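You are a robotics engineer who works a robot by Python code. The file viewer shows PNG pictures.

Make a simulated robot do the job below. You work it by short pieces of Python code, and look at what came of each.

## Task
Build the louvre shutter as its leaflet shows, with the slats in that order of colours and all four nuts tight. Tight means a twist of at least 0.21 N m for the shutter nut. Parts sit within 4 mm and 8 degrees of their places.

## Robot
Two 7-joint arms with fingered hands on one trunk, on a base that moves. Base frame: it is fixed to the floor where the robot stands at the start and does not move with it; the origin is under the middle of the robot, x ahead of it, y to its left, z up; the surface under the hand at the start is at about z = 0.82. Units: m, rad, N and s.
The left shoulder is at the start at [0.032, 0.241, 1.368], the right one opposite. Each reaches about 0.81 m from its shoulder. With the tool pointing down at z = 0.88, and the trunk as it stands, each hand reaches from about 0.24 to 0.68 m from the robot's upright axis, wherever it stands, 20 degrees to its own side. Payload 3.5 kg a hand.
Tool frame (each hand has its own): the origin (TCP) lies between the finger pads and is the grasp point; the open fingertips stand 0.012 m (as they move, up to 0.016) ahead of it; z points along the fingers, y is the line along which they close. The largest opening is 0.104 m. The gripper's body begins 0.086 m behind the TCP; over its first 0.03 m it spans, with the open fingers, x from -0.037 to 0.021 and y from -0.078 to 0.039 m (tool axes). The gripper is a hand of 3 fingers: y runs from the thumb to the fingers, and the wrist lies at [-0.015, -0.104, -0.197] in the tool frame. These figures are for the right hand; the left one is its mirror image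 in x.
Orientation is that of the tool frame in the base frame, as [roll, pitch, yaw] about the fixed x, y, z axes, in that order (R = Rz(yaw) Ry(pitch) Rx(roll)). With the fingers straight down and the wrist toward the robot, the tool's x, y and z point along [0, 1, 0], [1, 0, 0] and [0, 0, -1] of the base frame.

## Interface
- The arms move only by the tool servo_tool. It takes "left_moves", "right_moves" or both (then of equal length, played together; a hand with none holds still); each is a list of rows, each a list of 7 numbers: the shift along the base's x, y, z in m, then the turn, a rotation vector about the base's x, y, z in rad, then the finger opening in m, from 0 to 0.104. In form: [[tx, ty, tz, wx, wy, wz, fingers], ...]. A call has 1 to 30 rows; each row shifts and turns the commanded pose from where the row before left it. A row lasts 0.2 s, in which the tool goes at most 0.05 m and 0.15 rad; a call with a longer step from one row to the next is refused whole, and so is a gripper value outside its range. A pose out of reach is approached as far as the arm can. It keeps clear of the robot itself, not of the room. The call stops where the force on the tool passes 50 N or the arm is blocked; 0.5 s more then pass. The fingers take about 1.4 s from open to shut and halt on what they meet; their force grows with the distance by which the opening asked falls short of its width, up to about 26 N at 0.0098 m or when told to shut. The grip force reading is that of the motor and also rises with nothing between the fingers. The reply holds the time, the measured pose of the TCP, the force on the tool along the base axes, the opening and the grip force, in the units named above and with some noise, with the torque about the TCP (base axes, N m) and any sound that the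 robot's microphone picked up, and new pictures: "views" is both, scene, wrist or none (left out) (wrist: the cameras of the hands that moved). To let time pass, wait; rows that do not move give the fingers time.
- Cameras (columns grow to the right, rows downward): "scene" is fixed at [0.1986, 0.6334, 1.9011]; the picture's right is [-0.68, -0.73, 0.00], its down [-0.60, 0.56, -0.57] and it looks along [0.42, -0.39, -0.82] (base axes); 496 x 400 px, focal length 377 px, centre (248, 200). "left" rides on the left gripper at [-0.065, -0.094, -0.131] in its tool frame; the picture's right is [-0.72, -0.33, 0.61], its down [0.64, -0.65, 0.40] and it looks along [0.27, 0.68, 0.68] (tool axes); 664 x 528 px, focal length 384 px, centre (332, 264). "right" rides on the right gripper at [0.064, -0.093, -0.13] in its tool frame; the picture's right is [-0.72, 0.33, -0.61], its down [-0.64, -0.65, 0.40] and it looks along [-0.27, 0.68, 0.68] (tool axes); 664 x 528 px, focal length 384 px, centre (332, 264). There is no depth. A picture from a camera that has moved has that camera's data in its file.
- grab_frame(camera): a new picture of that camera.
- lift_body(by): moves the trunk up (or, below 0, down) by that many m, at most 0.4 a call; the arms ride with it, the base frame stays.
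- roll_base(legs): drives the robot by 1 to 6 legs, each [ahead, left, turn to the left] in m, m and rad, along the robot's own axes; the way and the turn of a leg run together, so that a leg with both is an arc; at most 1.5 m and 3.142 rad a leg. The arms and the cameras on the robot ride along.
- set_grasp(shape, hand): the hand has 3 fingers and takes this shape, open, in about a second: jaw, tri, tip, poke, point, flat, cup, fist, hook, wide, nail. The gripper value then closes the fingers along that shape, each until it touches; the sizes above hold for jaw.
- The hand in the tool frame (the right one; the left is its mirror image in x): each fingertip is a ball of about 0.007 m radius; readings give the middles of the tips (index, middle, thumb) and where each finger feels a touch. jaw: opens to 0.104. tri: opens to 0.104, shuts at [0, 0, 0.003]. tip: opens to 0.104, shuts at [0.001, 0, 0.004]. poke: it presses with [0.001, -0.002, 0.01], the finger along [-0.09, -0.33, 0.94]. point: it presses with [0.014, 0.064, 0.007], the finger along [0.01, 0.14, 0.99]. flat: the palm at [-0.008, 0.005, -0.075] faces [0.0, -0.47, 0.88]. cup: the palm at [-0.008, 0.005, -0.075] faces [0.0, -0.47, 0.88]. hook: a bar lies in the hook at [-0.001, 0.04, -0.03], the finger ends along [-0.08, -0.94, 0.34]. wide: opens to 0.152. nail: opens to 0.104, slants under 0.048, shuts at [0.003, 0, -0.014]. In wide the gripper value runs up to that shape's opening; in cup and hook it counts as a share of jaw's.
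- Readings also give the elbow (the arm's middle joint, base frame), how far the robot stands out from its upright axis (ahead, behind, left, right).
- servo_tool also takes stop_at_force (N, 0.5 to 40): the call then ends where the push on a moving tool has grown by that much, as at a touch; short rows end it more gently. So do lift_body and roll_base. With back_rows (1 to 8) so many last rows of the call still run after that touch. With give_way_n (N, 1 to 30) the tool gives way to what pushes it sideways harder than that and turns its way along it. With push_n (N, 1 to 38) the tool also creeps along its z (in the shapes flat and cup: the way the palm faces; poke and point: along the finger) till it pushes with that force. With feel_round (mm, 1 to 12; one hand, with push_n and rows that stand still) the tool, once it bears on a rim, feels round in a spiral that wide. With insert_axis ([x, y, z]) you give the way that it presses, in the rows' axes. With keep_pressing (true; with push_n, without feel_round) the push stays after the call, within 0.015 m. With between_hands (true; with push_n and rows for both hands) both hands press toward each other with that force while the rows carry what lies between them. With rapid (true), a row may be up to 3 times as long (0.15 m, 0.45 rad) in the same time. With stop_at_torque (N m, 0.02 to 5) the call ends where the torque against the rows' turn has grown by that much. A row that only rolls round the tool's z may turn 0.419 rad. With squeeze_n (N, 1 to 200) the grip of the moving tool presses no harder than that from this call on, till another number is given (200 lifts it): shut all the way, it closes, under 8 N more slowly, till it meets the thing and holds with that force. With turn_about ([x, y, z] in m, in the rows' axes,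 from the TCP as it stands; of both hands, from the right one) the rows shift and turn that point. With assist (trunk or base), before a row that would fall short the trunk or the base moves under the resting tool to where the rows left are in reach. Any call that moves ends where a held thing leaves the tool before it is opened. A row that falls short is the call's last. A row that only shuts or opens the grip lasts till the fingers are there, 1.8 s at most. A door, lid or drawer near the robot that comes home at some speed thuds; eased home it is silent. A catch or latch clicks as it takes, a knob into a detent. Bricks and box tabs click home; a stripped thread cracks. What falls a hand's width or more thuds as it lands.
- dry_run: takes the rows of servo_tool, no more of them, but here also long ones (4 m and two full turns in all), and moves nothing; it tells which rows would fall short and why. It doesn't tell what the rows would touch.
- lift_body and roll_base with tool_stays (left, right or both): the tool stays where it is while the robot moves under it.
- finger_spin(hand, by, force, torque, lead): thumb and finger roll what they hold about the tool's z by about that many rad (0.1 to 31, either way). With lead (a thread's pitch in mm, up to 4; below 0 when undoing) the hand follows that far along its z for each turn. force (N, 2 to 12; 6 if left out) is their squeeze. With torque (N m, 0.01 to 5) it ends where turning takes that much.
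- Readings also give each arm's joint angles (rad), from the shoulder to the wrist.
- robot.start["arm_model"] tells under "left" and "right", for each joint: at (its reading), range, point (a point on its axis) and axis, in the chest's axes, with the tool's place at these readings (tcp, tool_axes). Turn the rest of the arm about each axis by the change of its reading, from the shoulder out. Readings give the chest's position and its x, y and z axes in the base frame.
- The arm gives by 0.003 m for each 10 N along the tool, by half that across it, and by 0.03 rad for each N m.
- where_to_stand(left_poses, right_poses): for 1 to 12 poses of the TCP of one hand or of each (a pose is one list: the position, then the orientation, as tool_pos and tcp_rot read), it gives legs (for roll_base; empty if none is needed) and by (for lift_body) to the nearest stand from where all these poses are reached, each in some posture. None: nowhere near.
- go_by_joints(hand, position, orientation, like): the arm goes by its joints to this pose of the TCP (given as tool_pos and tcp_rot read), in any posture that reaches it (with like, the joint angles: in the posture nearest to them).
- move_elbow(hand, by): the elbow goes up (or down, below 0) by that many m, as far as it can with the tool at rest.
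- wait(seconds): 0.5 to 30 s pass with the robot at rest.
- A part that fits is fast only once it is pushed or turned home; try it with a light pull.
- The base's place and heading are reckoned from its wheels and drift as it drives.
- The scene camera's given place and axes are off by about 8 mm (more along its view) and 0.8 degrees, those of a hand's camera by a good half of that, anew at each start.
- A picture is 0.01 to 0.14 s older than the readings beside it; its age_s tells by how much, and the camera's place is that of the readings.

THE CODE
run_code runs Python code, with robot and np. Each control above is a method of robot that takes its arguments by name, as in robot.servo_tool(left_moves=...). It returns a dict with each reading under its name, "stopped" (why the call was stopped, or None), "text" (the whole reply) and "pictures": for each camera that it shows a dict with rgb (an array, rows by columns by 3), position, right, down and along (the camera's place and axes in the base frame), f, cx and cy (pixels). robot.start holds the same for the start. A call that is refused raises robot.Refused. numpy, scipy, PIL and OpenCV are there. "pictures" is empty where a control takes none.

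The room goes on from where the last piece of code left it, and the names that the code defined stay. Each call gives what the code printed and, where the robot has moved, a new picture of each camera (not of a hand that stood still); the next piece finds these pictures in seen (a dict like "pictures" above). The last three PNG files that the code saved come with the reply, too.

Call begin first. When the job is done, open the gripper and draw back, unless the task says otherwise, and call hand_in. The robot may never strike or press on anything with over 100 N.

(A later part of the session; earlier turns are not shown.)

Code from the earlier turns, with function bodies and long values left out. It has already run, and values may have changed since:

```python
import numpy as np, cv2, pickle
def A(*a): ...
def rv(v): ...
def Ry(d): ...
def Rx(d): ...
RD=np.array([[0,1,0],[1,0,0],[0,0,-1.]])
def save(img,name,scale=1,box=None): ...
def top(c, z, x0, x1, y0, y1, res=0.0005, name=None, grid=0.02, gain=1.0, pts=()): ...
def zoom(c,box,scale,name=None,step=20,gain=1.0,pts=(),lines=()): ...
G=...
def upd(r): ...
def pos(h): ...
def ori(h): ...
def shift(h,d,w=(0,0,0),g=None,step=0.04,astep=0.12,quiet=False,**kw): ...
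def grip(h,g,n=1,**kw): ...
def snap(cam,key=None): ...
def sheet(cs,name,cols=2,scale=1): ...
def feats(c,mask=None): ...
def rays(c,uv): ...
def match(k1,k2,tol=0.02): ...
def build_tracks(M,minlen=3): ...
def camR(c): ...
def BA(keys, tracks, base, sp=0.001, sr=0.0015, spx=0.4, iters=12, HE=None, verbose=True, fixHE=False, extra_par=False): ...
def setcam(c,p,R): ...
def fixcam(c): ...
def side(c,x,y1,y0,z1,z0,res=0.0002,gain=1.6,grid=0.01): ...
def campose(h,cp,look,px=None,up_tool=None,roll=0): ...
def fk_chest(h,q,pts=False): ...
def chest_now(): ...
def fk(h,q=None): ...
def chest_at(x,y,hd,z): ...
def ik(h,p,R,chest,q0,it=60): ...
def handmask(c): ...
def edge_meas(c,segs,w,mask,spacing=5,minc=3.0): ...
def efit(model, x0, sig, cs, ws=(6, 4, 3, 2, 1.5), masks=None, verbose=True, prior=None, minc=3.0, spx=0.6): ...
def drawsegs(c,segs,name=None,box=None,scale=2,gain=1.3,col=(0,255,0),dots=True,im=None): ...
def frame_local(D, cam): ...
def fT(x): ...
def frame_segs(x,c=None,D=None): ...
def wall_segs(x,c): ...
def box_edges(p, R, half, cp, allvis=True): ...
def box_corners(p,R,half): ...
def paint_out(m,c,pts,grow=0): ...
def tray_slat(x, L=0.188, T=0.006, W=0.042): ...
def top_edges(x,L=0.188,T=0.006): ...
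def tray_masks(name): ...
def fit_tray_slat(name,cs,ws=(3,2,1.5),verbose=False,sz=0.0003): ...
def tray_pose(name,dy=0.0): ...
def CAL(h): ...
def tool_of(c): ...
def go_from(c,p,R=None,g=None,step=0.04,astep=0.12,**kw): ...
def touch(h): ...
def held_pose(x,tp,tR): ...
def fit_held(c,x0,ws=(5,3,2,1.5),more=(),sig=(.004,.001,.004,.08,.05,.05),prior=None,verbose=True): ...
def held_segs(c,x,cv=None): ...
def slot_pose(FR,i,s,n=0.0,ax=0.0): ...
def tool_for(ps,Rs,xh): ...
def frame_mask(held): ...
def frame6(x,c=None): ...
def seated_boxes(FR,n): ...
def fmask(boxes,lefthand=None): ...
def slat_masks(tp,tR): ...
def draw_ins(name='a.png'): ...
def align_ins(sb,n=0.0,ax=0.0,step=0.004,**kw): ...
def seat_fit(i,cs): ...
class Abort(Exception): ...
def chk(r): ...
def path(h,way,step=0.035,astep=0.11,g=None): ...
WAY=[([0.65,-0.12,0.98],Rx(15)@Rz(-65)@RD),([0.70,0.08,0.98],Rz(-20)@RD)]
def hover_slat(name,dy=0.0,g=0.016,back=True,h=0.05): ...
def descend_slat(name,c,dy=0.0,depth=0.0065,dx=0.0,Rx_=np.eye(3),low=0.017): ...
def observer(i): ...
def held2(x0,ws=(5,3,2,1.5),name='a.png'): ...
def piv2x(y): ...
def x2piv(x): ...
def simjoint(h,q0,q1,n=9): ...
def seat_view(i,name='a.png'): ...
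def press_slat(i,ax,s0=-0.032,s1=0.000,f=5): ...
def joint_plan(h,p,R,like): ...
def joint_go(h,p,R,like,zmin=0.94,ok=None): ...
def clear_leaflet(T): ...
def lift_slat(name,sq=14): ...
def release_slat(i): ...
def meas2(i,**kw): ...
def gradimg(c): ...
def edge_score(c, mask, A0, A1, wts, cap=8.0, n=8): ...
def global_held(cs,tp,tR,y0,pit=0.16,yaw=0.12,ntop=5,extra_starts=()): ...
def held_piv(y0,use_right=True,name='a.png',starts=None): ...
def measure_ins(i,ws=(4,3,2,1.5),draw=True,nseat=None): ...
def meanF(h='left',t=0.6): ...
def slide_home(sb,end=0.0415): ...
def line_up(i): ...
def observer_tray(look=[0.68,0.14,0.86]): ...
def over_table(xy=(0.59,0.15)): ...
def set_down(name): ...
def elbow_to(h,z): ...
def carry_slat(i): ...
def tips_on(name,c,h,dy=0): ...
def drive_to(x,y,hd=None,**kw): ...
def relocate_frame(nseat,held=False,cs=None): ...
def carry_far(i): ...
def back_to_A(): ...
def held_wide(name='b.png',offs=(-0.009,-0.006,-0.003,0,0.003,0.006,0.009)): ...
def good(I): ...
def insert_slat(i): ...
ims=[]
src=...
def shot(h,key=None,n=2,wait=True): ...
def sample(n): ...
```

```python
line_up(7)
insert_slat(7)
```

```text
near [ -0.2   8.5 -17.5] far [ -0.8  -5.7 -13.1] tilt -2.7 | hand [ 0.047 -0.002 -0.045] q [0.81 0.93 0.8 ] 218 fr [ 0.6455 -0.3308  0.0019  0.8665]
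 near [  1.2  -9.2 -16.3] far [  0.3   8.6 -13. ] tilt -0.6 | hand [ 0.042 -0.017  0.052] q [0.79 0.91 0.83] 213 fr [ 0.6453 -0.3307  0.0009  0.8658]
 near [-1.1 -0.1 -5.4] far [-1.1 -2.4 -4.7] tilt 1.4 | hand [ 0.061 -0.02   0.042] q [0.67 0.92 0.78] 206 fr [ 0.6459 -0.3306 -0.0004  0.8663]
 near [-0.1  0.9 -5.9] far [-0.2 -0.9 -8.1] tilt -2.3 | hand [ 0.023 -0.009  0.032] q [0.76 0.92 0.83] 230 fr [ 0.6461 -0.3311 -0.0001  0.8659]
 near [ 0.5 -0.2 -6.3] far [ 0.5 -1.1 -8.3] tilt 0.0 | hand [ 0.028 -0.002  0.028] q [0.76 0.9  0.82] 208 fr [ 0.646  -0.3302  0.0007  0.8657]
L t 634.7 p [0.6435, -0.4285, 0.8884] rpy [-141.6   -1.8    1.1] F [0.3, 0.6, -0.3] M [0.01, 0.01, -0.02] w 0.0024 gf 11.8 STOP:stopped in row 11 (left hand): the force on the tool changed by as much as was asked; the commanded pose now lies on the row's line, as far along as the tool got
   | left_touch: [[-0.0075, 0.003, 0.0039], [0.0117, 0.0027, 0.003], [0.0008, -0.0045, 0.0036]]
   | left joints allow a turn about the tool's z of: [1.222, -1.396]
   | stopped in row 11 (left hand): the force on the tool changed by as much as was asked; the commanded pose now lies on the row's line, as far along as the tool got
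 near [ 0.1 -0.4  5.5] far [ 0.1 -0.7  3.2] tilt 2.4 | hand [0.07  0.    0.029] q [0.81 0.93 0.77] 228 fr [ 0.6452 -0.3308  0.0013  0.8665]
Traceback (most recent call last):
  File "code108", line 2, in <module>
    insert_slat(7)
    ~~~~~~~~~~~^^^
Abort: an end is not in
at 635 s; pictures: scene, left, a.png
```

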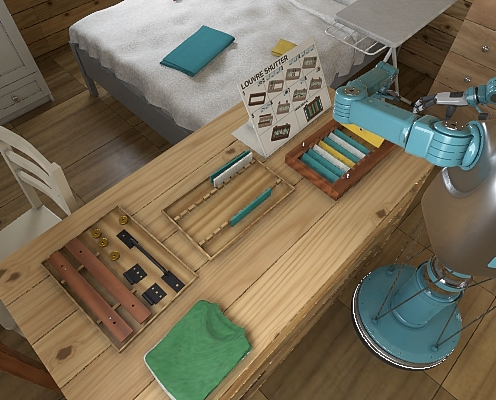

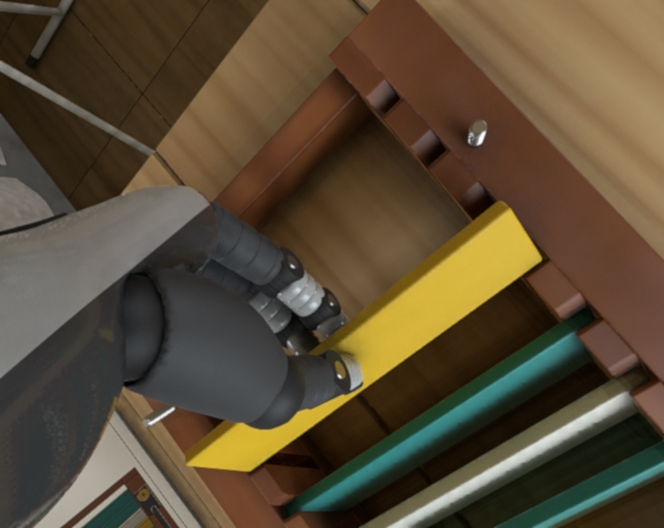

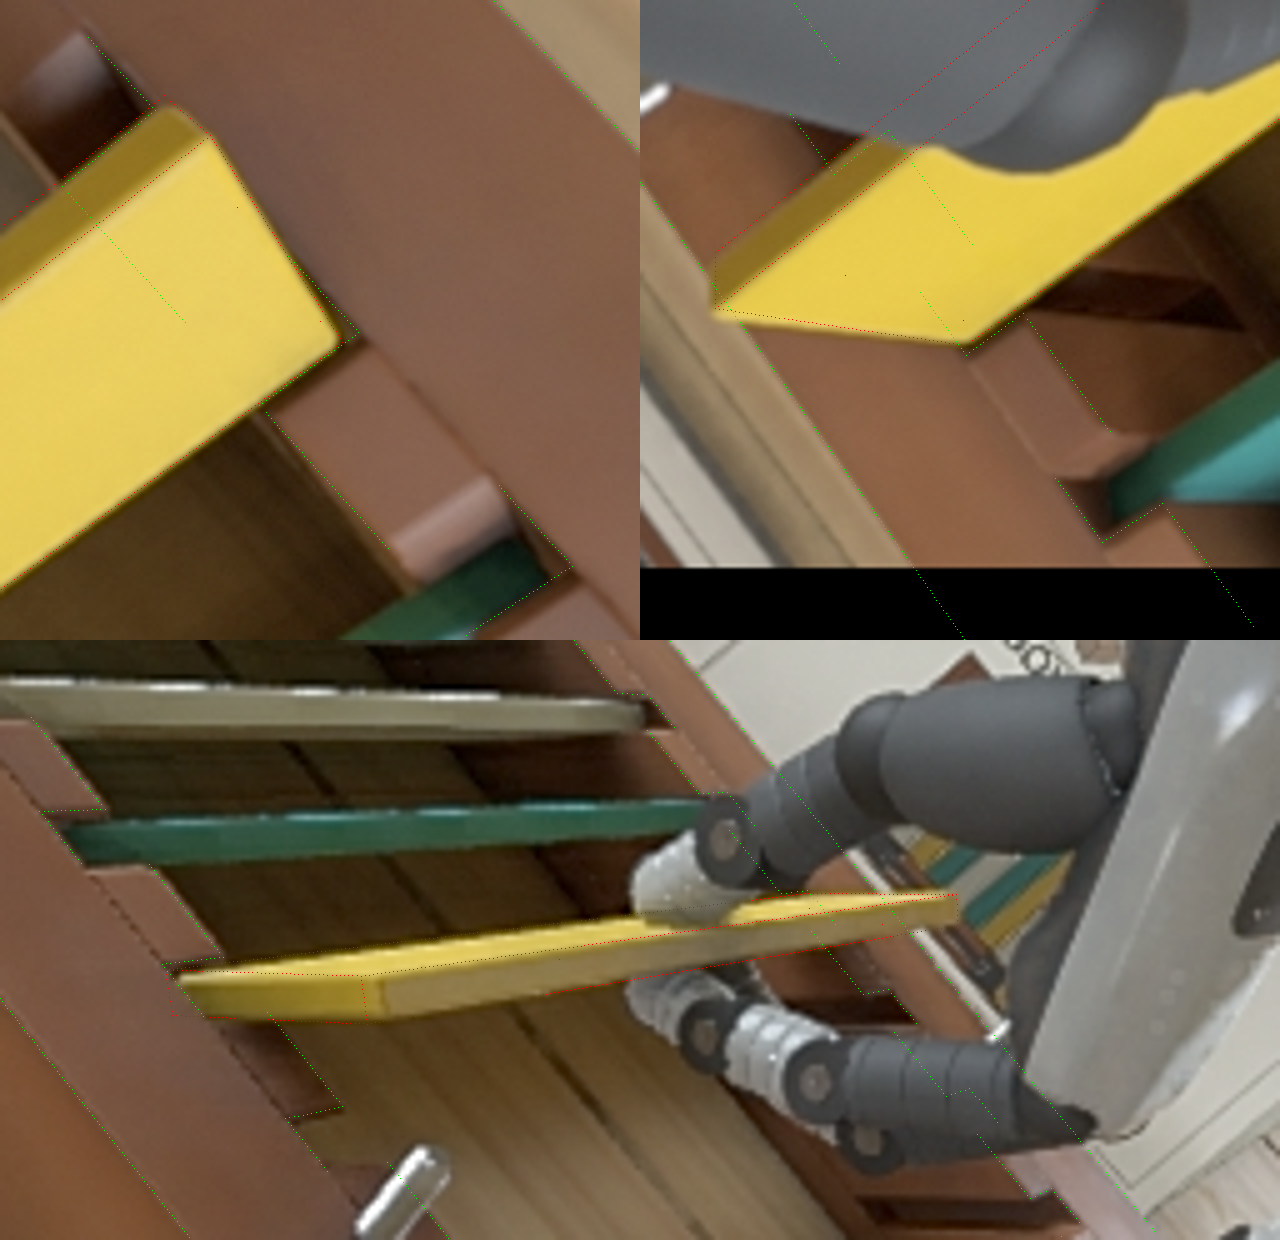

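```python
r=shift('left',G.ins['Rsl']@A(0,0,0.008),step=0.002,stop_at_force=4,quiet=True); I=measure_ins(7)
if min(I['near'][2],I['far'][2])<0.007: raise Abort('an end is not in')
slide_home(I['bot'][2]); release_slat(7)
```

```text
near [ 0.4  0.5 16.2] far [ 0.3 -1.4 10.3] tilt 2.1 | hand [0.064 0.019 0.022] q [0.76 0.92 0.72] 215 fr [ 0.6455 -0.3309  0.0009  0.8662]
  F slot axes [-2.  -0.3 -0.4]
  F slot axes [ 0.2  0.  -0. ]
  F slot axes [-0.   0.3  0. ]
L t 642.2 p [0.6437, -0.4048, 0.861] rpy [-141.6   -1.8    1. ] F [-0.8, 0.0, 0.1] M [0.01, -0.03, 0.0] w 0.0024 gf 11.8
at 646 s; pictures: scene, left, a.png, b.png
```

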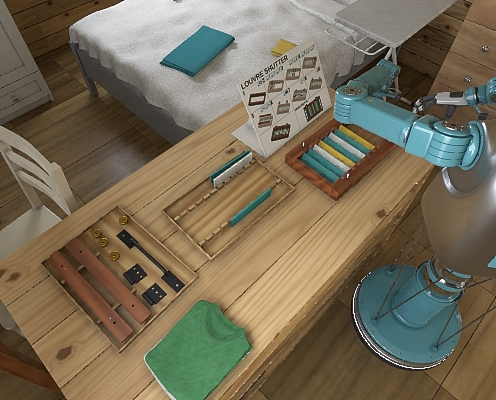

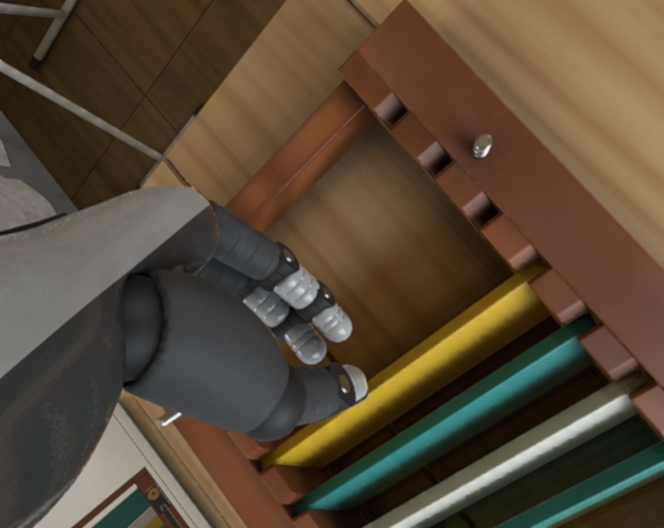

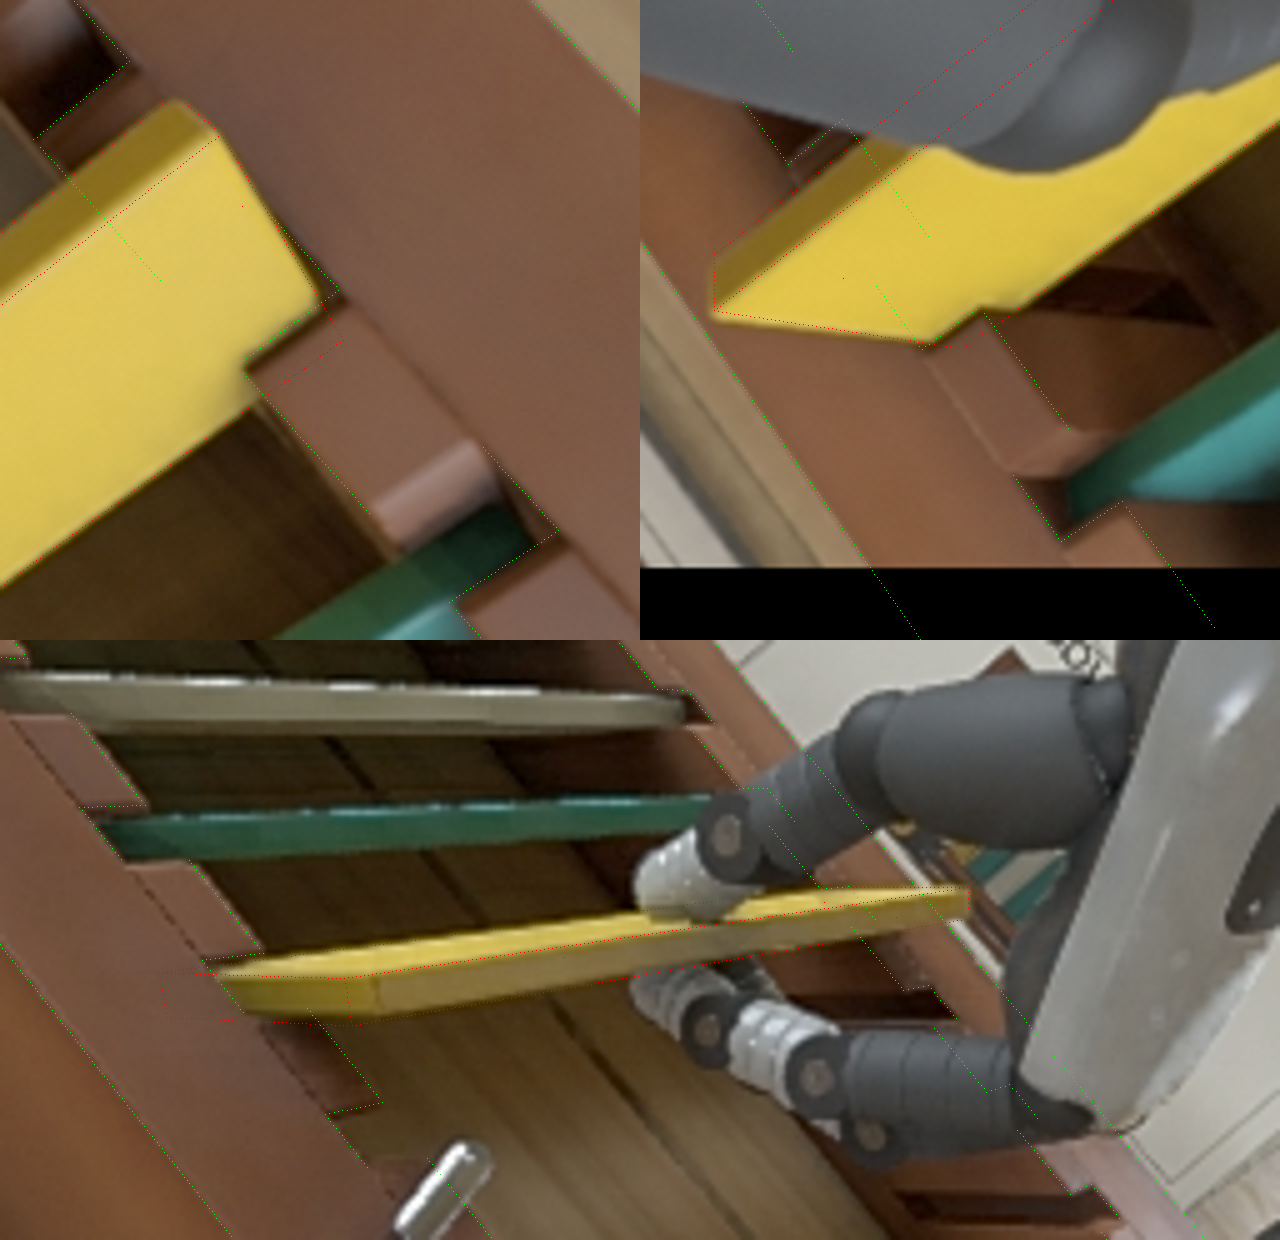

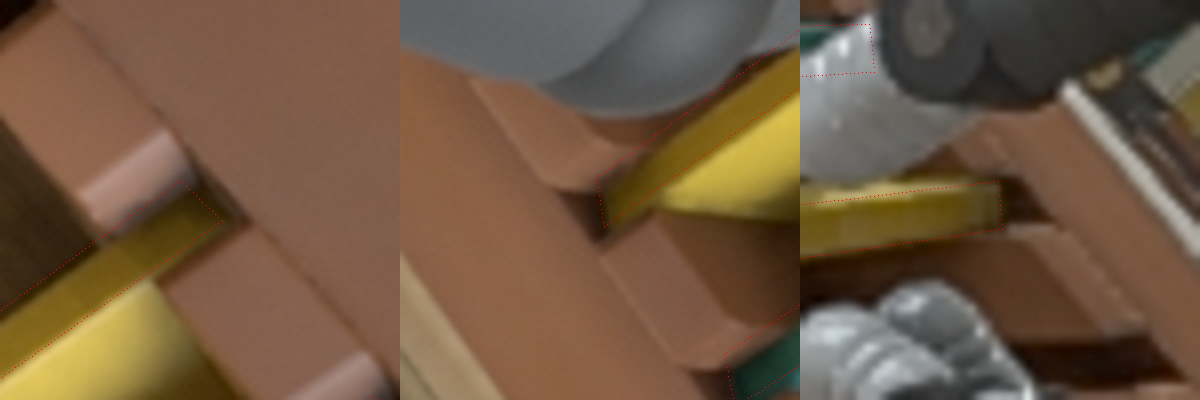

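```python
back_to_A()
path('left',[(pos('left')+[0,-0.01,0.03],ori('left'))]+WAY+[([0.84,0.06,0.945],RD)],g=0.016)
c1=shot('left','pair1')
path('left',[([0.85,0.20,0.945],RD)])
c2=shot('left','pair2')
for n in ('W3','T5'):
    x=fit_tray_slat(n,[c1,c2],ws=(4,3,2,1.5),verbose=True); G.slats[n]=x
top(c2,0.828,0.74,0.94,-0.10,0.40,res=0.0005,name='a.png',gain=1.2)
top(c1,0.838,0.74,0.94,-0.14,0.36,res=0.0005,name='b.png',gain=1.2)
save(c1,'c.png'); print(G.slats)
```

```text
base [0.0887, -0.1222, -0.864] chest [0.1141, -0.1521, 1.2285] lean 6.3 travel [-0.323, 0.431] out [0.535, 0.24, 0.556, 0.362]
fit n 295 med 0.24 in 0.98 x [0.8618 0.0528 0.0056 0.8682] sd [0.1212 0.1152 0.5182 0.2404]
fit n 186 med 0.24 in 0.82 x [ 0.8814  0.0503 -0.0256  0.8683] sd [0.1889 0.2267 0.7295 0.2967]
{'T1': array([0.6995, 0.1202, 0.0122, 0.8672]), 'W3': array([0.8618, 0.0528, 0.0056, 0.8682]), 'T5': array([ 0.8814,  0.0503, -0.0256,  0.8683])}
at 656 s; pictures: scene, right, left, a.png, b.png, c.png
```

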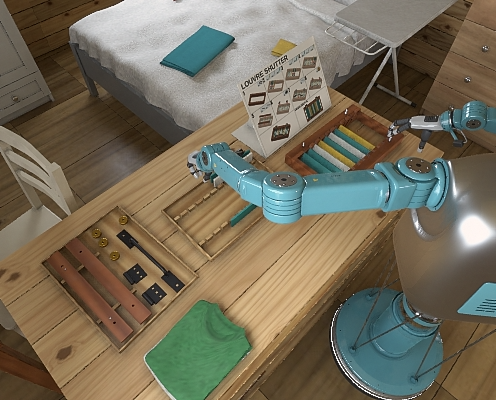

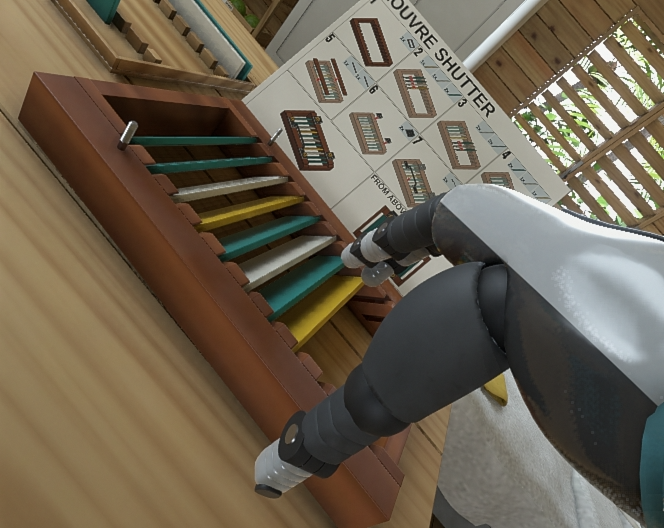

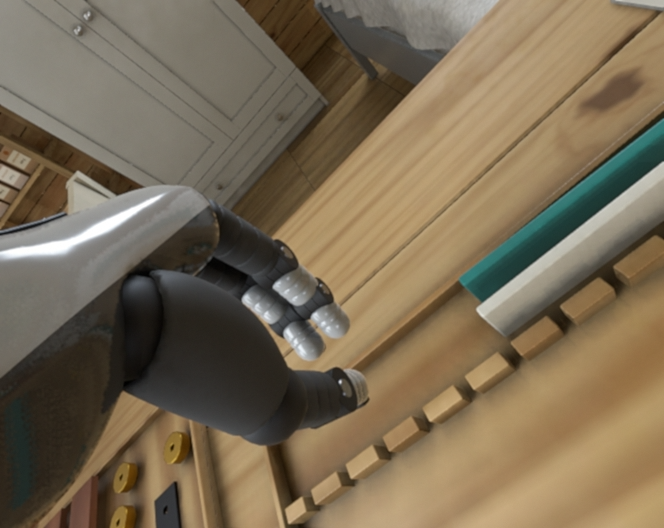

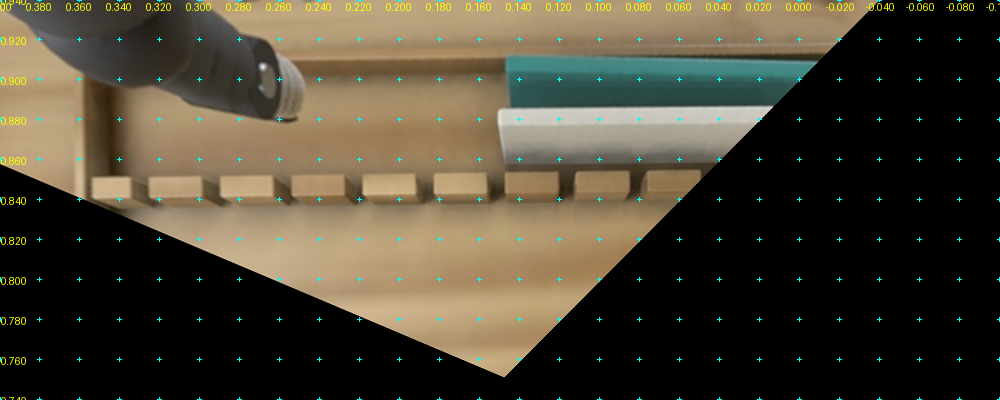

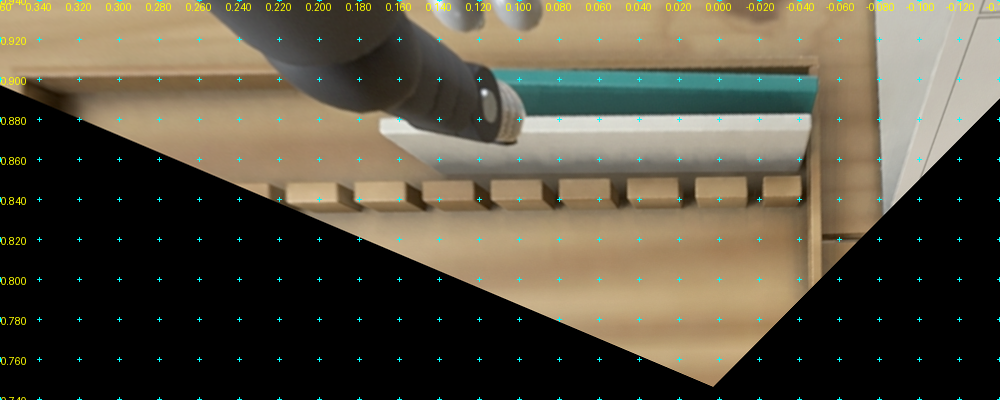

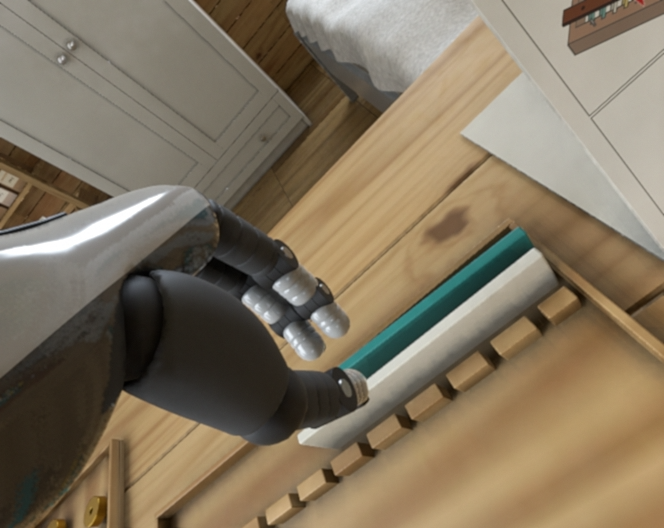

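```python
path('left',[([0.85,0.05,0.95],RD)])
r=upd(robot.set_grasp(shape='poke',hand='left')); print(r['text'])
c=shot('left'); save(c,'a.png')
```

```text
t: 658.9
left_tool_pos: [0.8466, 0.0517, 0.951]
left_tcp_rot: [-3.136, 0.001, 1.568]
left_force: [-0.3, -0.7, 0.0]
left_moment: [0.01, 0.0, -0.01]
left_gripper_width: 0.0
left_finger_force: 0.0
left_shape: poke
left_fingertips: [[-0.0021, 0.0054, 0.0041], [0.0095, -0.0036, -0.0418], [-0.01, 0.0007, -0.0393]]
left_joint angles: [1.403, 1.778, -1.614, 1.593, 1.082, -0.801, 0.96]
left_elbow: [0.5189, 0.2099, 1.236]
right_tool_pos: [0.4737, -0.4041, 0.9586]
right_tcp_rot: [2.893, -0.014, 1.921]
right_force: [-0.2, 0.0, -1.0]
right_moment: [0.01, -0.01, 0.0]
right_gripper_width: 0.1033
right_finger_force: 0.1
right_shape: jaw
right_fingertips: [[0.0058, 0.0581, 0.0032], [-0.0099, 0.0595, 0.0045], [0.0, -0.0595, 0.0014]]
right_joint angles: [1.325, 0.304, -1.463, 1.667, 1.098, -0.712, 0.192]
right_elbow: [0.0811, -0.5751, 1.1294]
trunk travel left (down, up): [-0.323, 0.431]
robot x, y, heading: [0.0884, -0.1227, -0.862]
stands out: [0.507, 0.24, 0.737, 0.362]
chest position: [0.115, -0.1525, 1.2287]
chest axes: [[0.645, -0.7562, -0.11], [0.7608, 0.6489, 0.0], [0.0714, -0.0837, 0.9939]]
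at 659 s; pictures: scene, left, a.png
```

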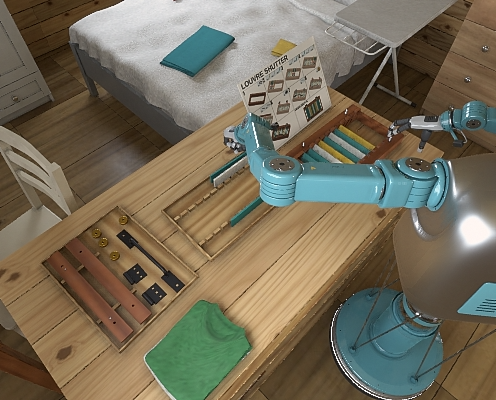

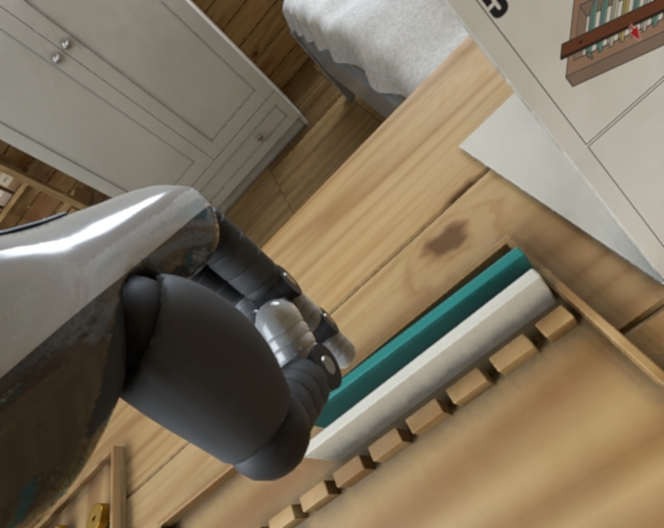

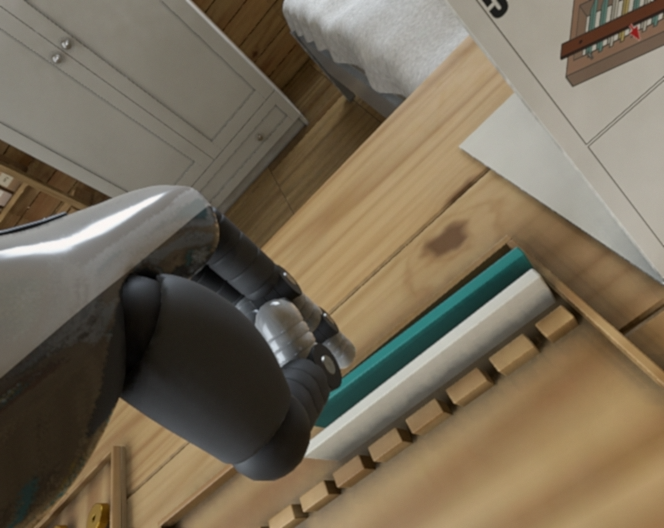

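```python
TIP=A(G.r['left_fingertips'][0]); RP=Rx(-5)@Ry(-6)@RD
def t5end(d,z):
    s=G.slats['T5']; u=rv([0,0,s[2]])@A(0,1,0); return A(s[0],s[1],z)-u*(0.0935+d)
G.grip['left']=0.0
path('left',[(t5end(0.013,0.90)-RP@TIP,RP)],step=0.02)
for z in (0.882,0.882):
    c=shot('left'); G.slats['T5']=fit_tray_slat('T5',[c,c1,c2]); tp,tR=tool_of(c); print(tp+tR@A(G.r['left_fingertips'][0]),t5end(0.013,z),G.slats['T5'])
    chk(go_from(c,t5end(0.013,z)-RP@TIP,RP,step=0.008,stop_at_force=3,quiet=True))
c=shot('left'); tp,tR=tool_of(c); print(tp+tR@A(G.r['left_fingertips'][0]))
drawsegs(c,box_edges(*tray_slat(G.slats['T5'],W=G.W),c['position']),'a.png',box=(200,230,460,460),scale=4)
```

```text
[ 0.8787 -0.0583  0.899 ] [ 0.8787 -0.0562  0.882 ] [ 0.8814  0.0502 -0.0253  0.8682]
[ 0.8783 -0.0567  0.881 ] [ 0.8788 -0.0562  0.882 ] [ 0.8815  0.0503 -0.0252  0.868 ]
[ 0.8788 -0.0547  0.8823]
at 665 s; pictures: scene, left, a.png
```

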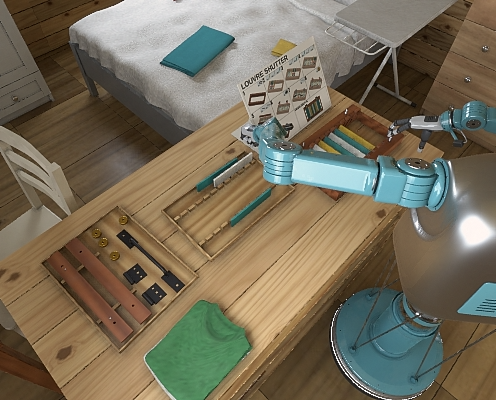

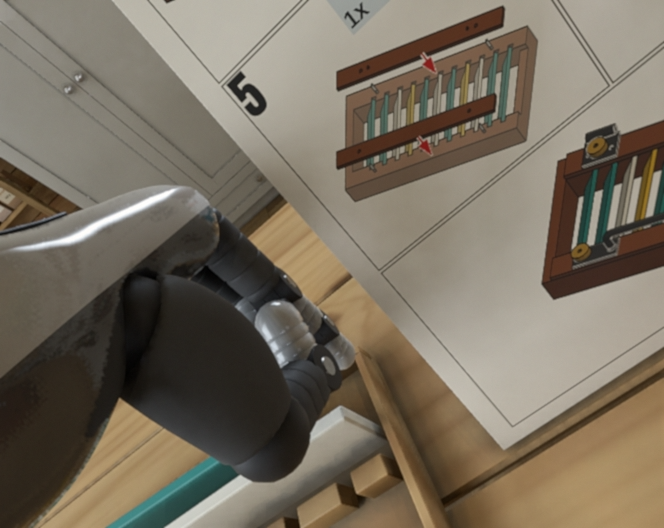

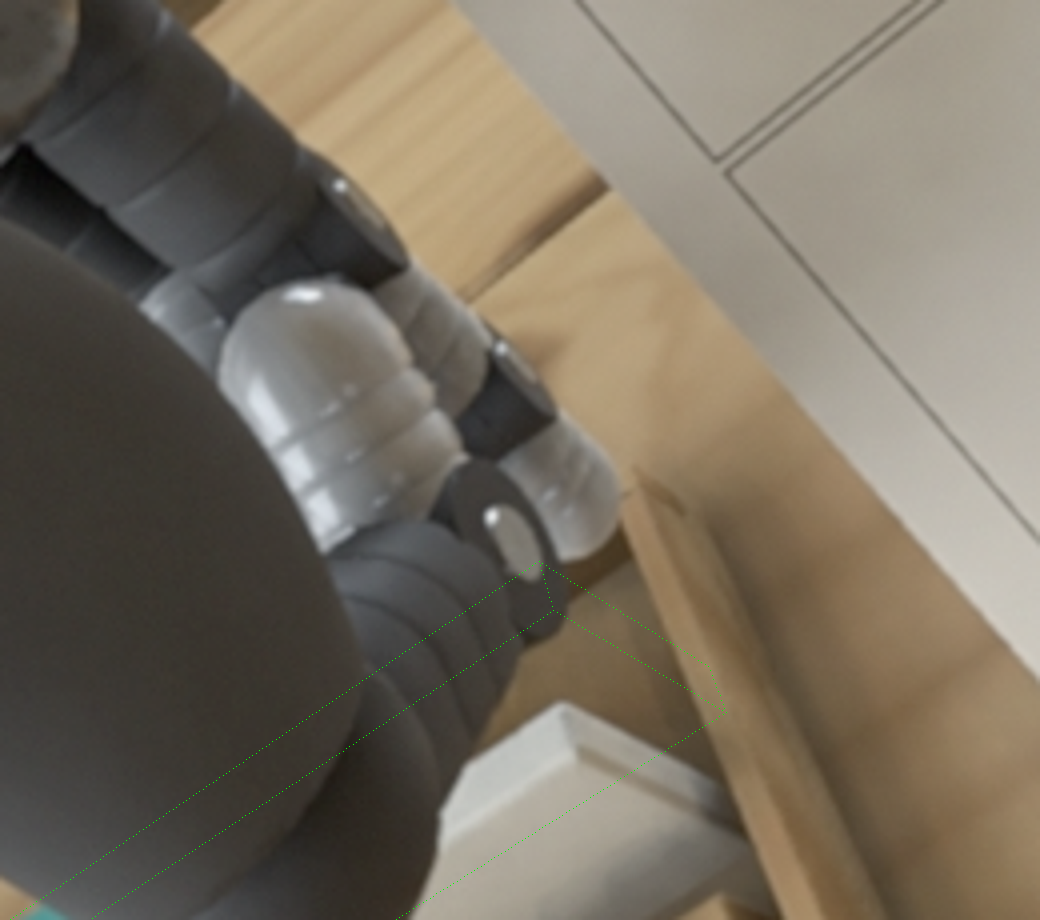

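```python
print(G.r['text'])
chk(shift('left',[0,0.005,0.05],step=0.015,quiet=True))
path('left',[([0.85,0.12,0.95],RD)],step=0.025)
c3=shot('left','pair3')
top(c3,0.868,0.78,0.94,-0.10,0.30,res=0.0004,name='a.png',gain=1.2)
s=snap('scene'); save(s,'b.png',5,(160,120,300,230))
```

```text
t: 664.5
left_tool_pos: [0.8782, -0.0521, 0.8841]
left_tcp_rot: [3.035, 0.088, 1.574]
left_force: [0.6, 0.6, 0.0]
left_mean force: [-0.08, -0.15, 0.04]
left_moment: [-0.01, -0.03, 0.0]
left_gripper_width: 0.0
left_finger_force: 0.0
left_shape: poke
left_fingertips: [[-0.002, 0.0007, 0.0024], [0.0094, -0.0039, -0.0462], [-0.0063, -0.0025, -0.0414]]
left_joint angles: [1.288, 1.477, -1.682, 1.468, 0.712, -0.667, 1.489]
left_elbow: [0.5702, 0.1447, 1.2042]
right_tool_pos: [0.4738, -0.4041, 0.9586]
right_tcp_rot: [2.893, -0.014, 1.921]
right_force: [0.0, 0.3, -1.4]
right_mean force: [0.0, 0.28, 0.12]
right_moment: [-0.01, 0.02, -0.02]
right_gripper_width: 0.1033
right_finger_force: 0.0
right_shape: jaw
right_fingertips: [[0.0058, 0.0581, 0.0032], [-0.0099, 0.0595, 0.0045], [0.0, -0.0595, 0.0014]]
right_joint angles: [1.325, 0.304, -1.463, 1.667, 1.098, -0.712, 0.192]
right_elbow: [0.0811, -0.5751, 1.1294]
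trunk travel left (down, up): [-0.323, 0.431]
robot x, y, heading: [0.0884, -0.1227, -0.862]
stands out: [0.507, 0.24, 0.689, 0.362]
chest position: [0.115, -0.1525, 1.2287]
chest axes: [[0.645, -0.7562, -0.11], [0.7609, 0.6489, 0.0], [0.0714, -0.0837, 0.9939]]
at 668 s; pictures: scene, left, a.png, b.png
```

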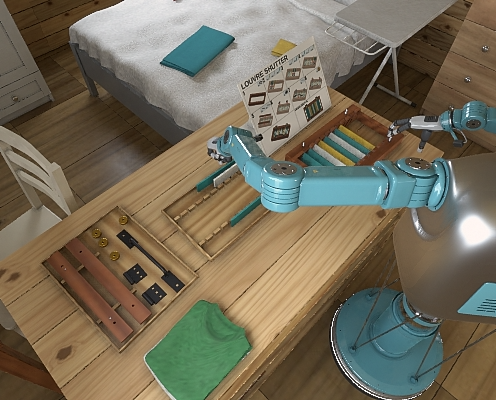

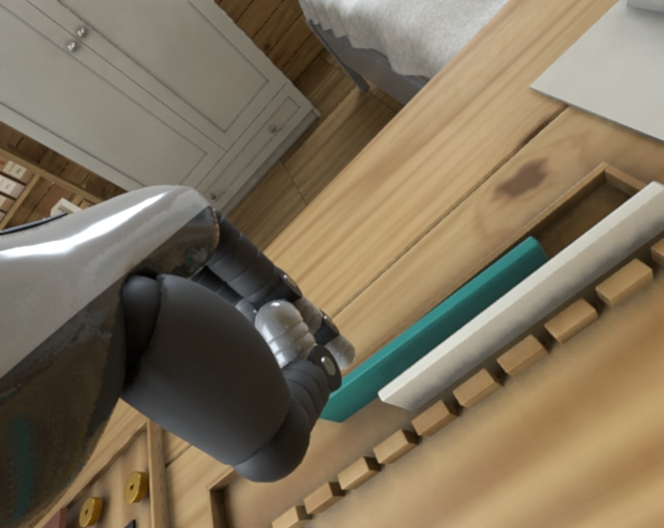

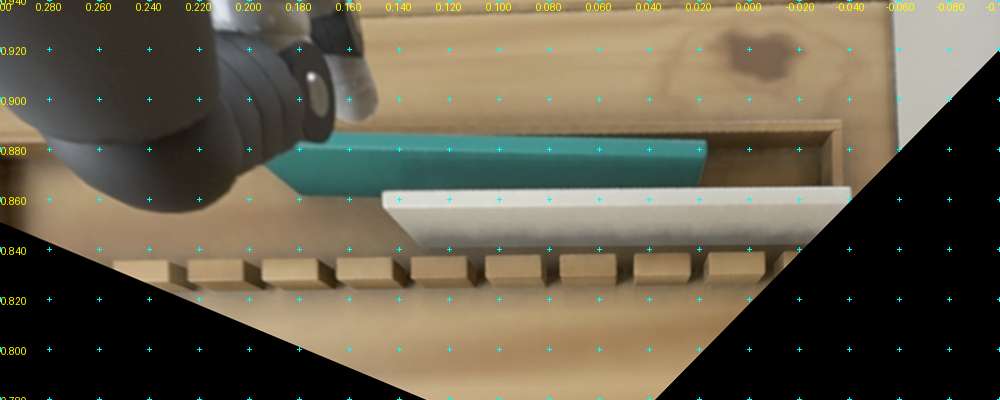

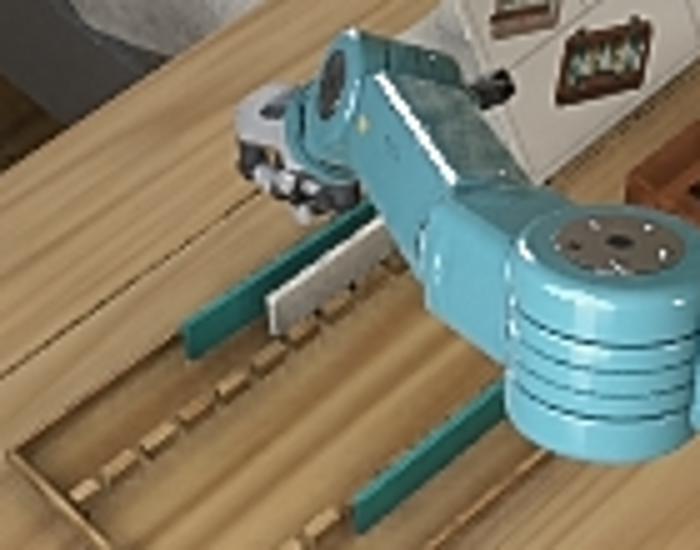

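```python
G.slats['T5']=G.slats['T5']+A(0.0015,0.061,0,0)
for n in ('T5','W3'): G.slats[n]=fit_tray_slat(n,[c3],ws=(6,4,3,2,1.5),verbose=True)
TIP=A(G.r['left_fingertips'][0]); print(TIP); RP=Rx(-2)@Ry(-6)@RD
path('left',[(t5end(0.015,0.90)-RP@TIP,RP)],step=0.02)
for z in (0.882,0.882):
    c=shot('left'); TIP=A(G.r['left_fingertips'][0]); x=fit_tray_slat('T5',[c],verbose=True); tp,tR=tool_of(c); print(tp+tR@TIP,t5end(0.015,z),G.slats['T5'])
    chk(go_from(c,t5end(0.015,z)-RP@TIP,RP,step=0.008,stop_at_force=3,quiet=True))
c=shot('left'); tp,tR=tool_of(c); print(tp+tR@A(G.r['left_fingertips'][0]))
drawsegs(c,box_edges(*tray_slat(G.slats['T5'],W=G.W),c['position']),'a.png',box=(200,230,460,460),scale=4)
```

```text
fit n 80 med 0.12 in 1.0 x [ 0.8826  0.1106 -0.0228  0.868 ] sd [0.1867 0.1941 1.4288 0.2981]
fit n 204 med 0.06 in 1.0 x [0.861  0.0529 0.0096 0.8682] sd [0.1142 0.2158 0.5008 0.2417]
[-0.002   0.0007  0.0024]
fit n 45 med 0.38 in 0.96 x [ 0.8822  0.1107 -0.0182  0.8679] sd [0.2368 0.5459 3.9731 0.2988]
[ 0.8808 -0.0013  0.9001] [0.8801 0.0021 0.882 ] [ 0.8826  0.1106 -0.0228  0.868 ]
fit n 45 med 0.27 in 0.87 x [ 0.8832  0.1106 -0.0178  0.8679] sd [0.2585 3.9993 3.3161 0.2988]
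[0.8797 0.0017 0.8822] [0.8801 0.0021 0.882 ] [ 0.8826  0.1106 -0.0228  0.868 ]
[0.8793 0.0033 0.8816]
at 673 s; pictures: scene, left, a.png
```

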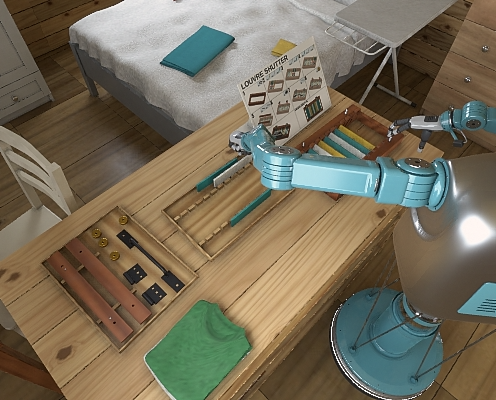

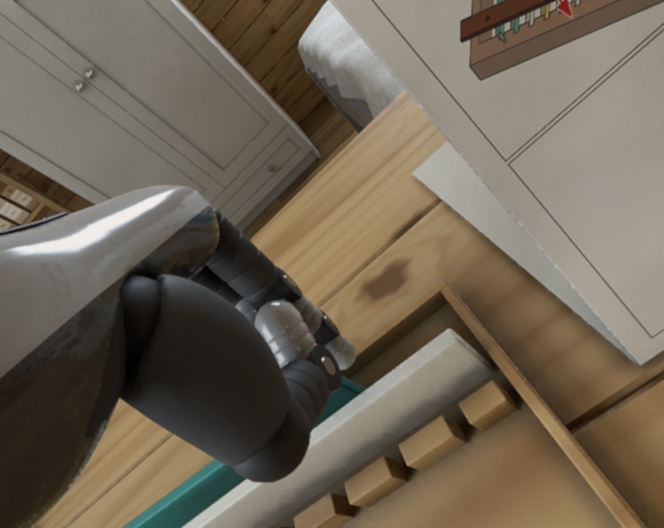

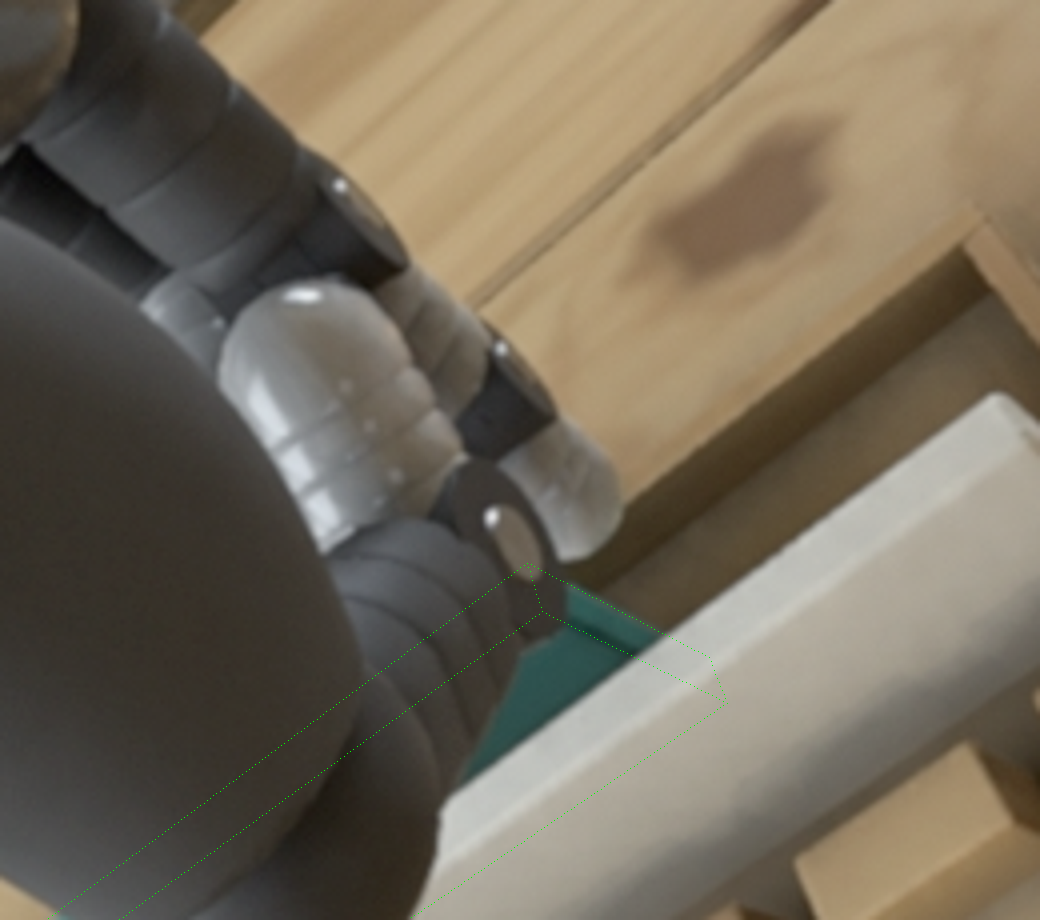

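```python
chk(go_from(c,t5end(0.014,0.861)+A(0.0005,0,0)-RP@TIP,RP,step=0.004,stop_at_force=2.5,quiet=True))
c=shot('left'); tp,tR=tool_of(c); e=tp+tR@TIP-t5end(0.012,0.861); print('tip err',e,touch('left'))
u=rv([0,0,G.slats['T5'][2]])@A(0,1,0)
if abs(e[0])>0.0007: chk(shift('left',[-e[0],0.002,0],quiet=True))
chk(shift('left',u*0.04,step=0.004,stop_at_force=2.5))
c=shot('left'); tp,tR=tool_of(c); tip=tp+tR@A(G.r['left_fingertips'][0]); print(tip,touch('left'))
x0=G.slats['T5'].copy(); s=(tip[1]+0.007+0.0935-x0[1]); G.slats['T5']=x0+A(u[0]*s,s,0,0)
x=fit_tray_slat('T5',[c],ws=(5,3,2,1.5),verbose=True); print(fit_tray_slat('W3',[c]))
drawsegs(c,box_edges(*tray_slat(x,W=G.W),c['position']),'a.png',box=(100,250,460,528),scale=3)
```

```text
tip err [ 0.002  -0.0021  0.0002] []
L t 677.9 p [0.8801, 0.0466, 0.8654] rpy [173.8   1.8  90. ] F [-0.2, 0.3, -0.1] M [-0.01, 0.0, 0.0] w 0.0 gf 0.0 
   | left joints allow a turn about the tool's z of: [0.175, -1.745]
[0.881  0.0439 0.8624] []
fit n 56 med 0.13 in 1.0 x [ 0.8848  0.1444 -0.0211  0.8679] sd [0.297  3.9991 2.56   0.2969]
[0.8618 0.0522 0.0106 0.8683]
at 678 s; pictures: scene, left, a.png
```

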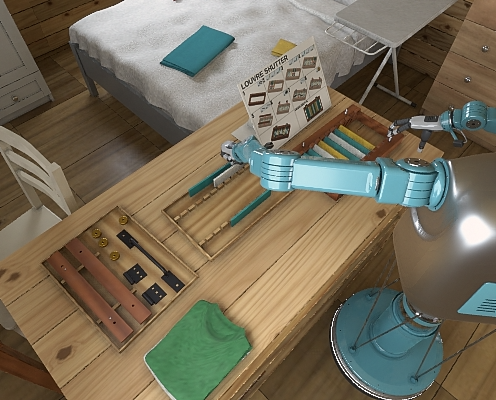

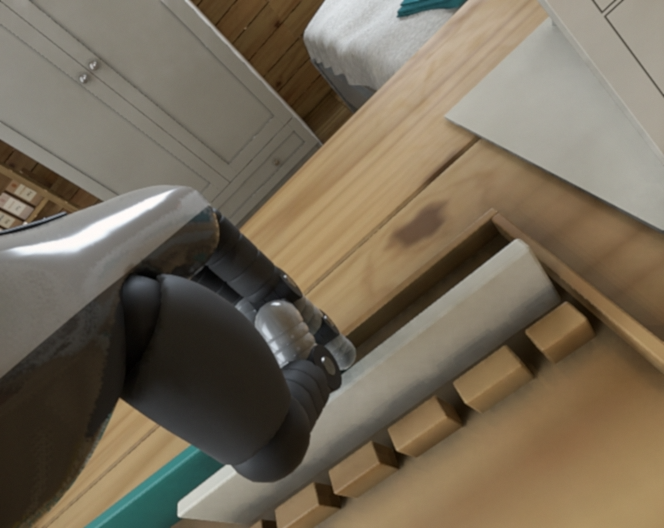

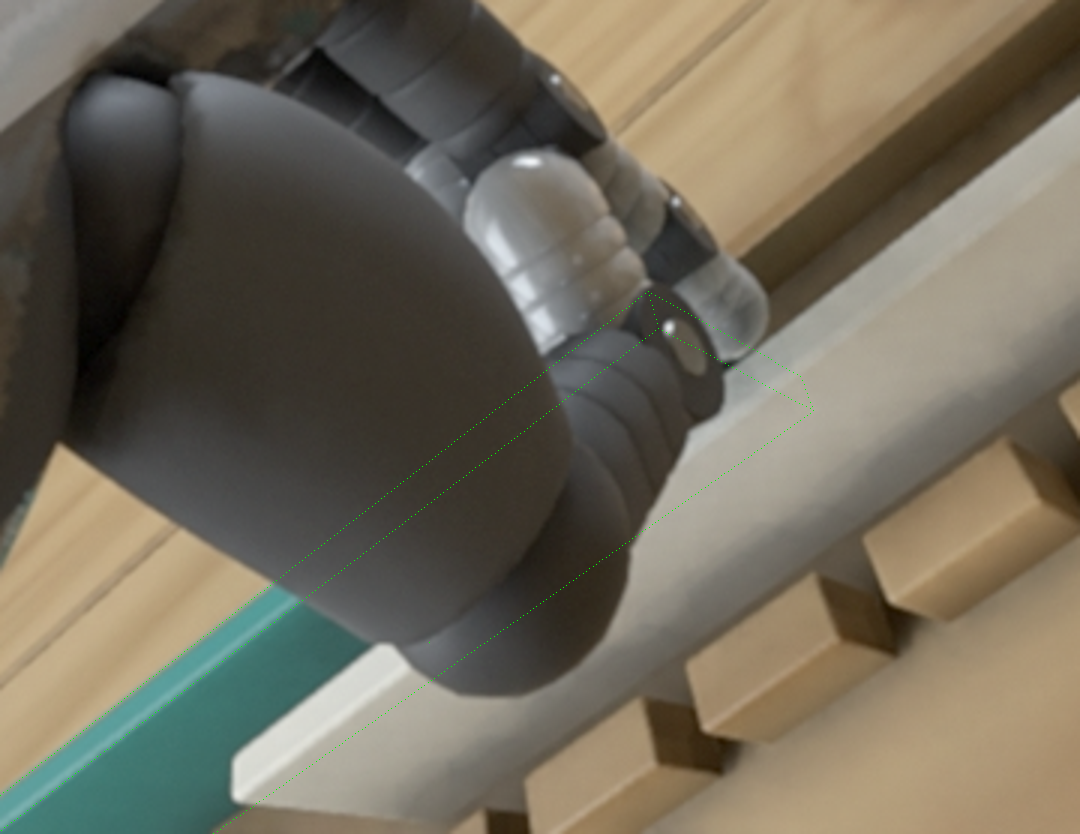

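```python
G.slats['T5']=x
chk(shift('left',A(0.0025,0.065,0),step=0.004,stop_at_force=2.5))
chk(shift('left',[0,-0.006,0],step=0.003,quiet=True)); chk(shift('left',[0,0,0.05],step=0.012,quiet=True))
path('left',[([0.85,0.22,0.95],RD)],step=0.025)
r=upd(robot.set_grasp(shape='jaw',hand='left')); G.grip['left']=0.104; grip('left',0.016,1,quiet=True)
G.slats['T5']=x+A(0.0015,0.065,0,0)
c3=shot('left'); G.slats['T5']=fit_tray_slat('T5',[c3],ws=(6,4,3,2,1.5),verbose=True)
top(c3,0.868,0.78,0.94,-0.05,0.35,res=0.0004,name='a.png',gain=1.2)
```

```text
L t 682.2 p [0.882, 0.1122, 0.8634] rpy [173.9   1.8  89.8] F [-0.2, -0.3, 1.2] M [0.02, 0.0, -0.02] w 0.0 gf 0.1 
   | left joints allow a turn about the tool's z of: [0.0, -1.745]
fit n 109 med 0.13 in 0.81 x [ 0.8866  0.209  -0.0433  0.8678] sd [0.1659 0.1723 1.2814 0.2908]
at 690 s; pictures: scene, left, a.png
```

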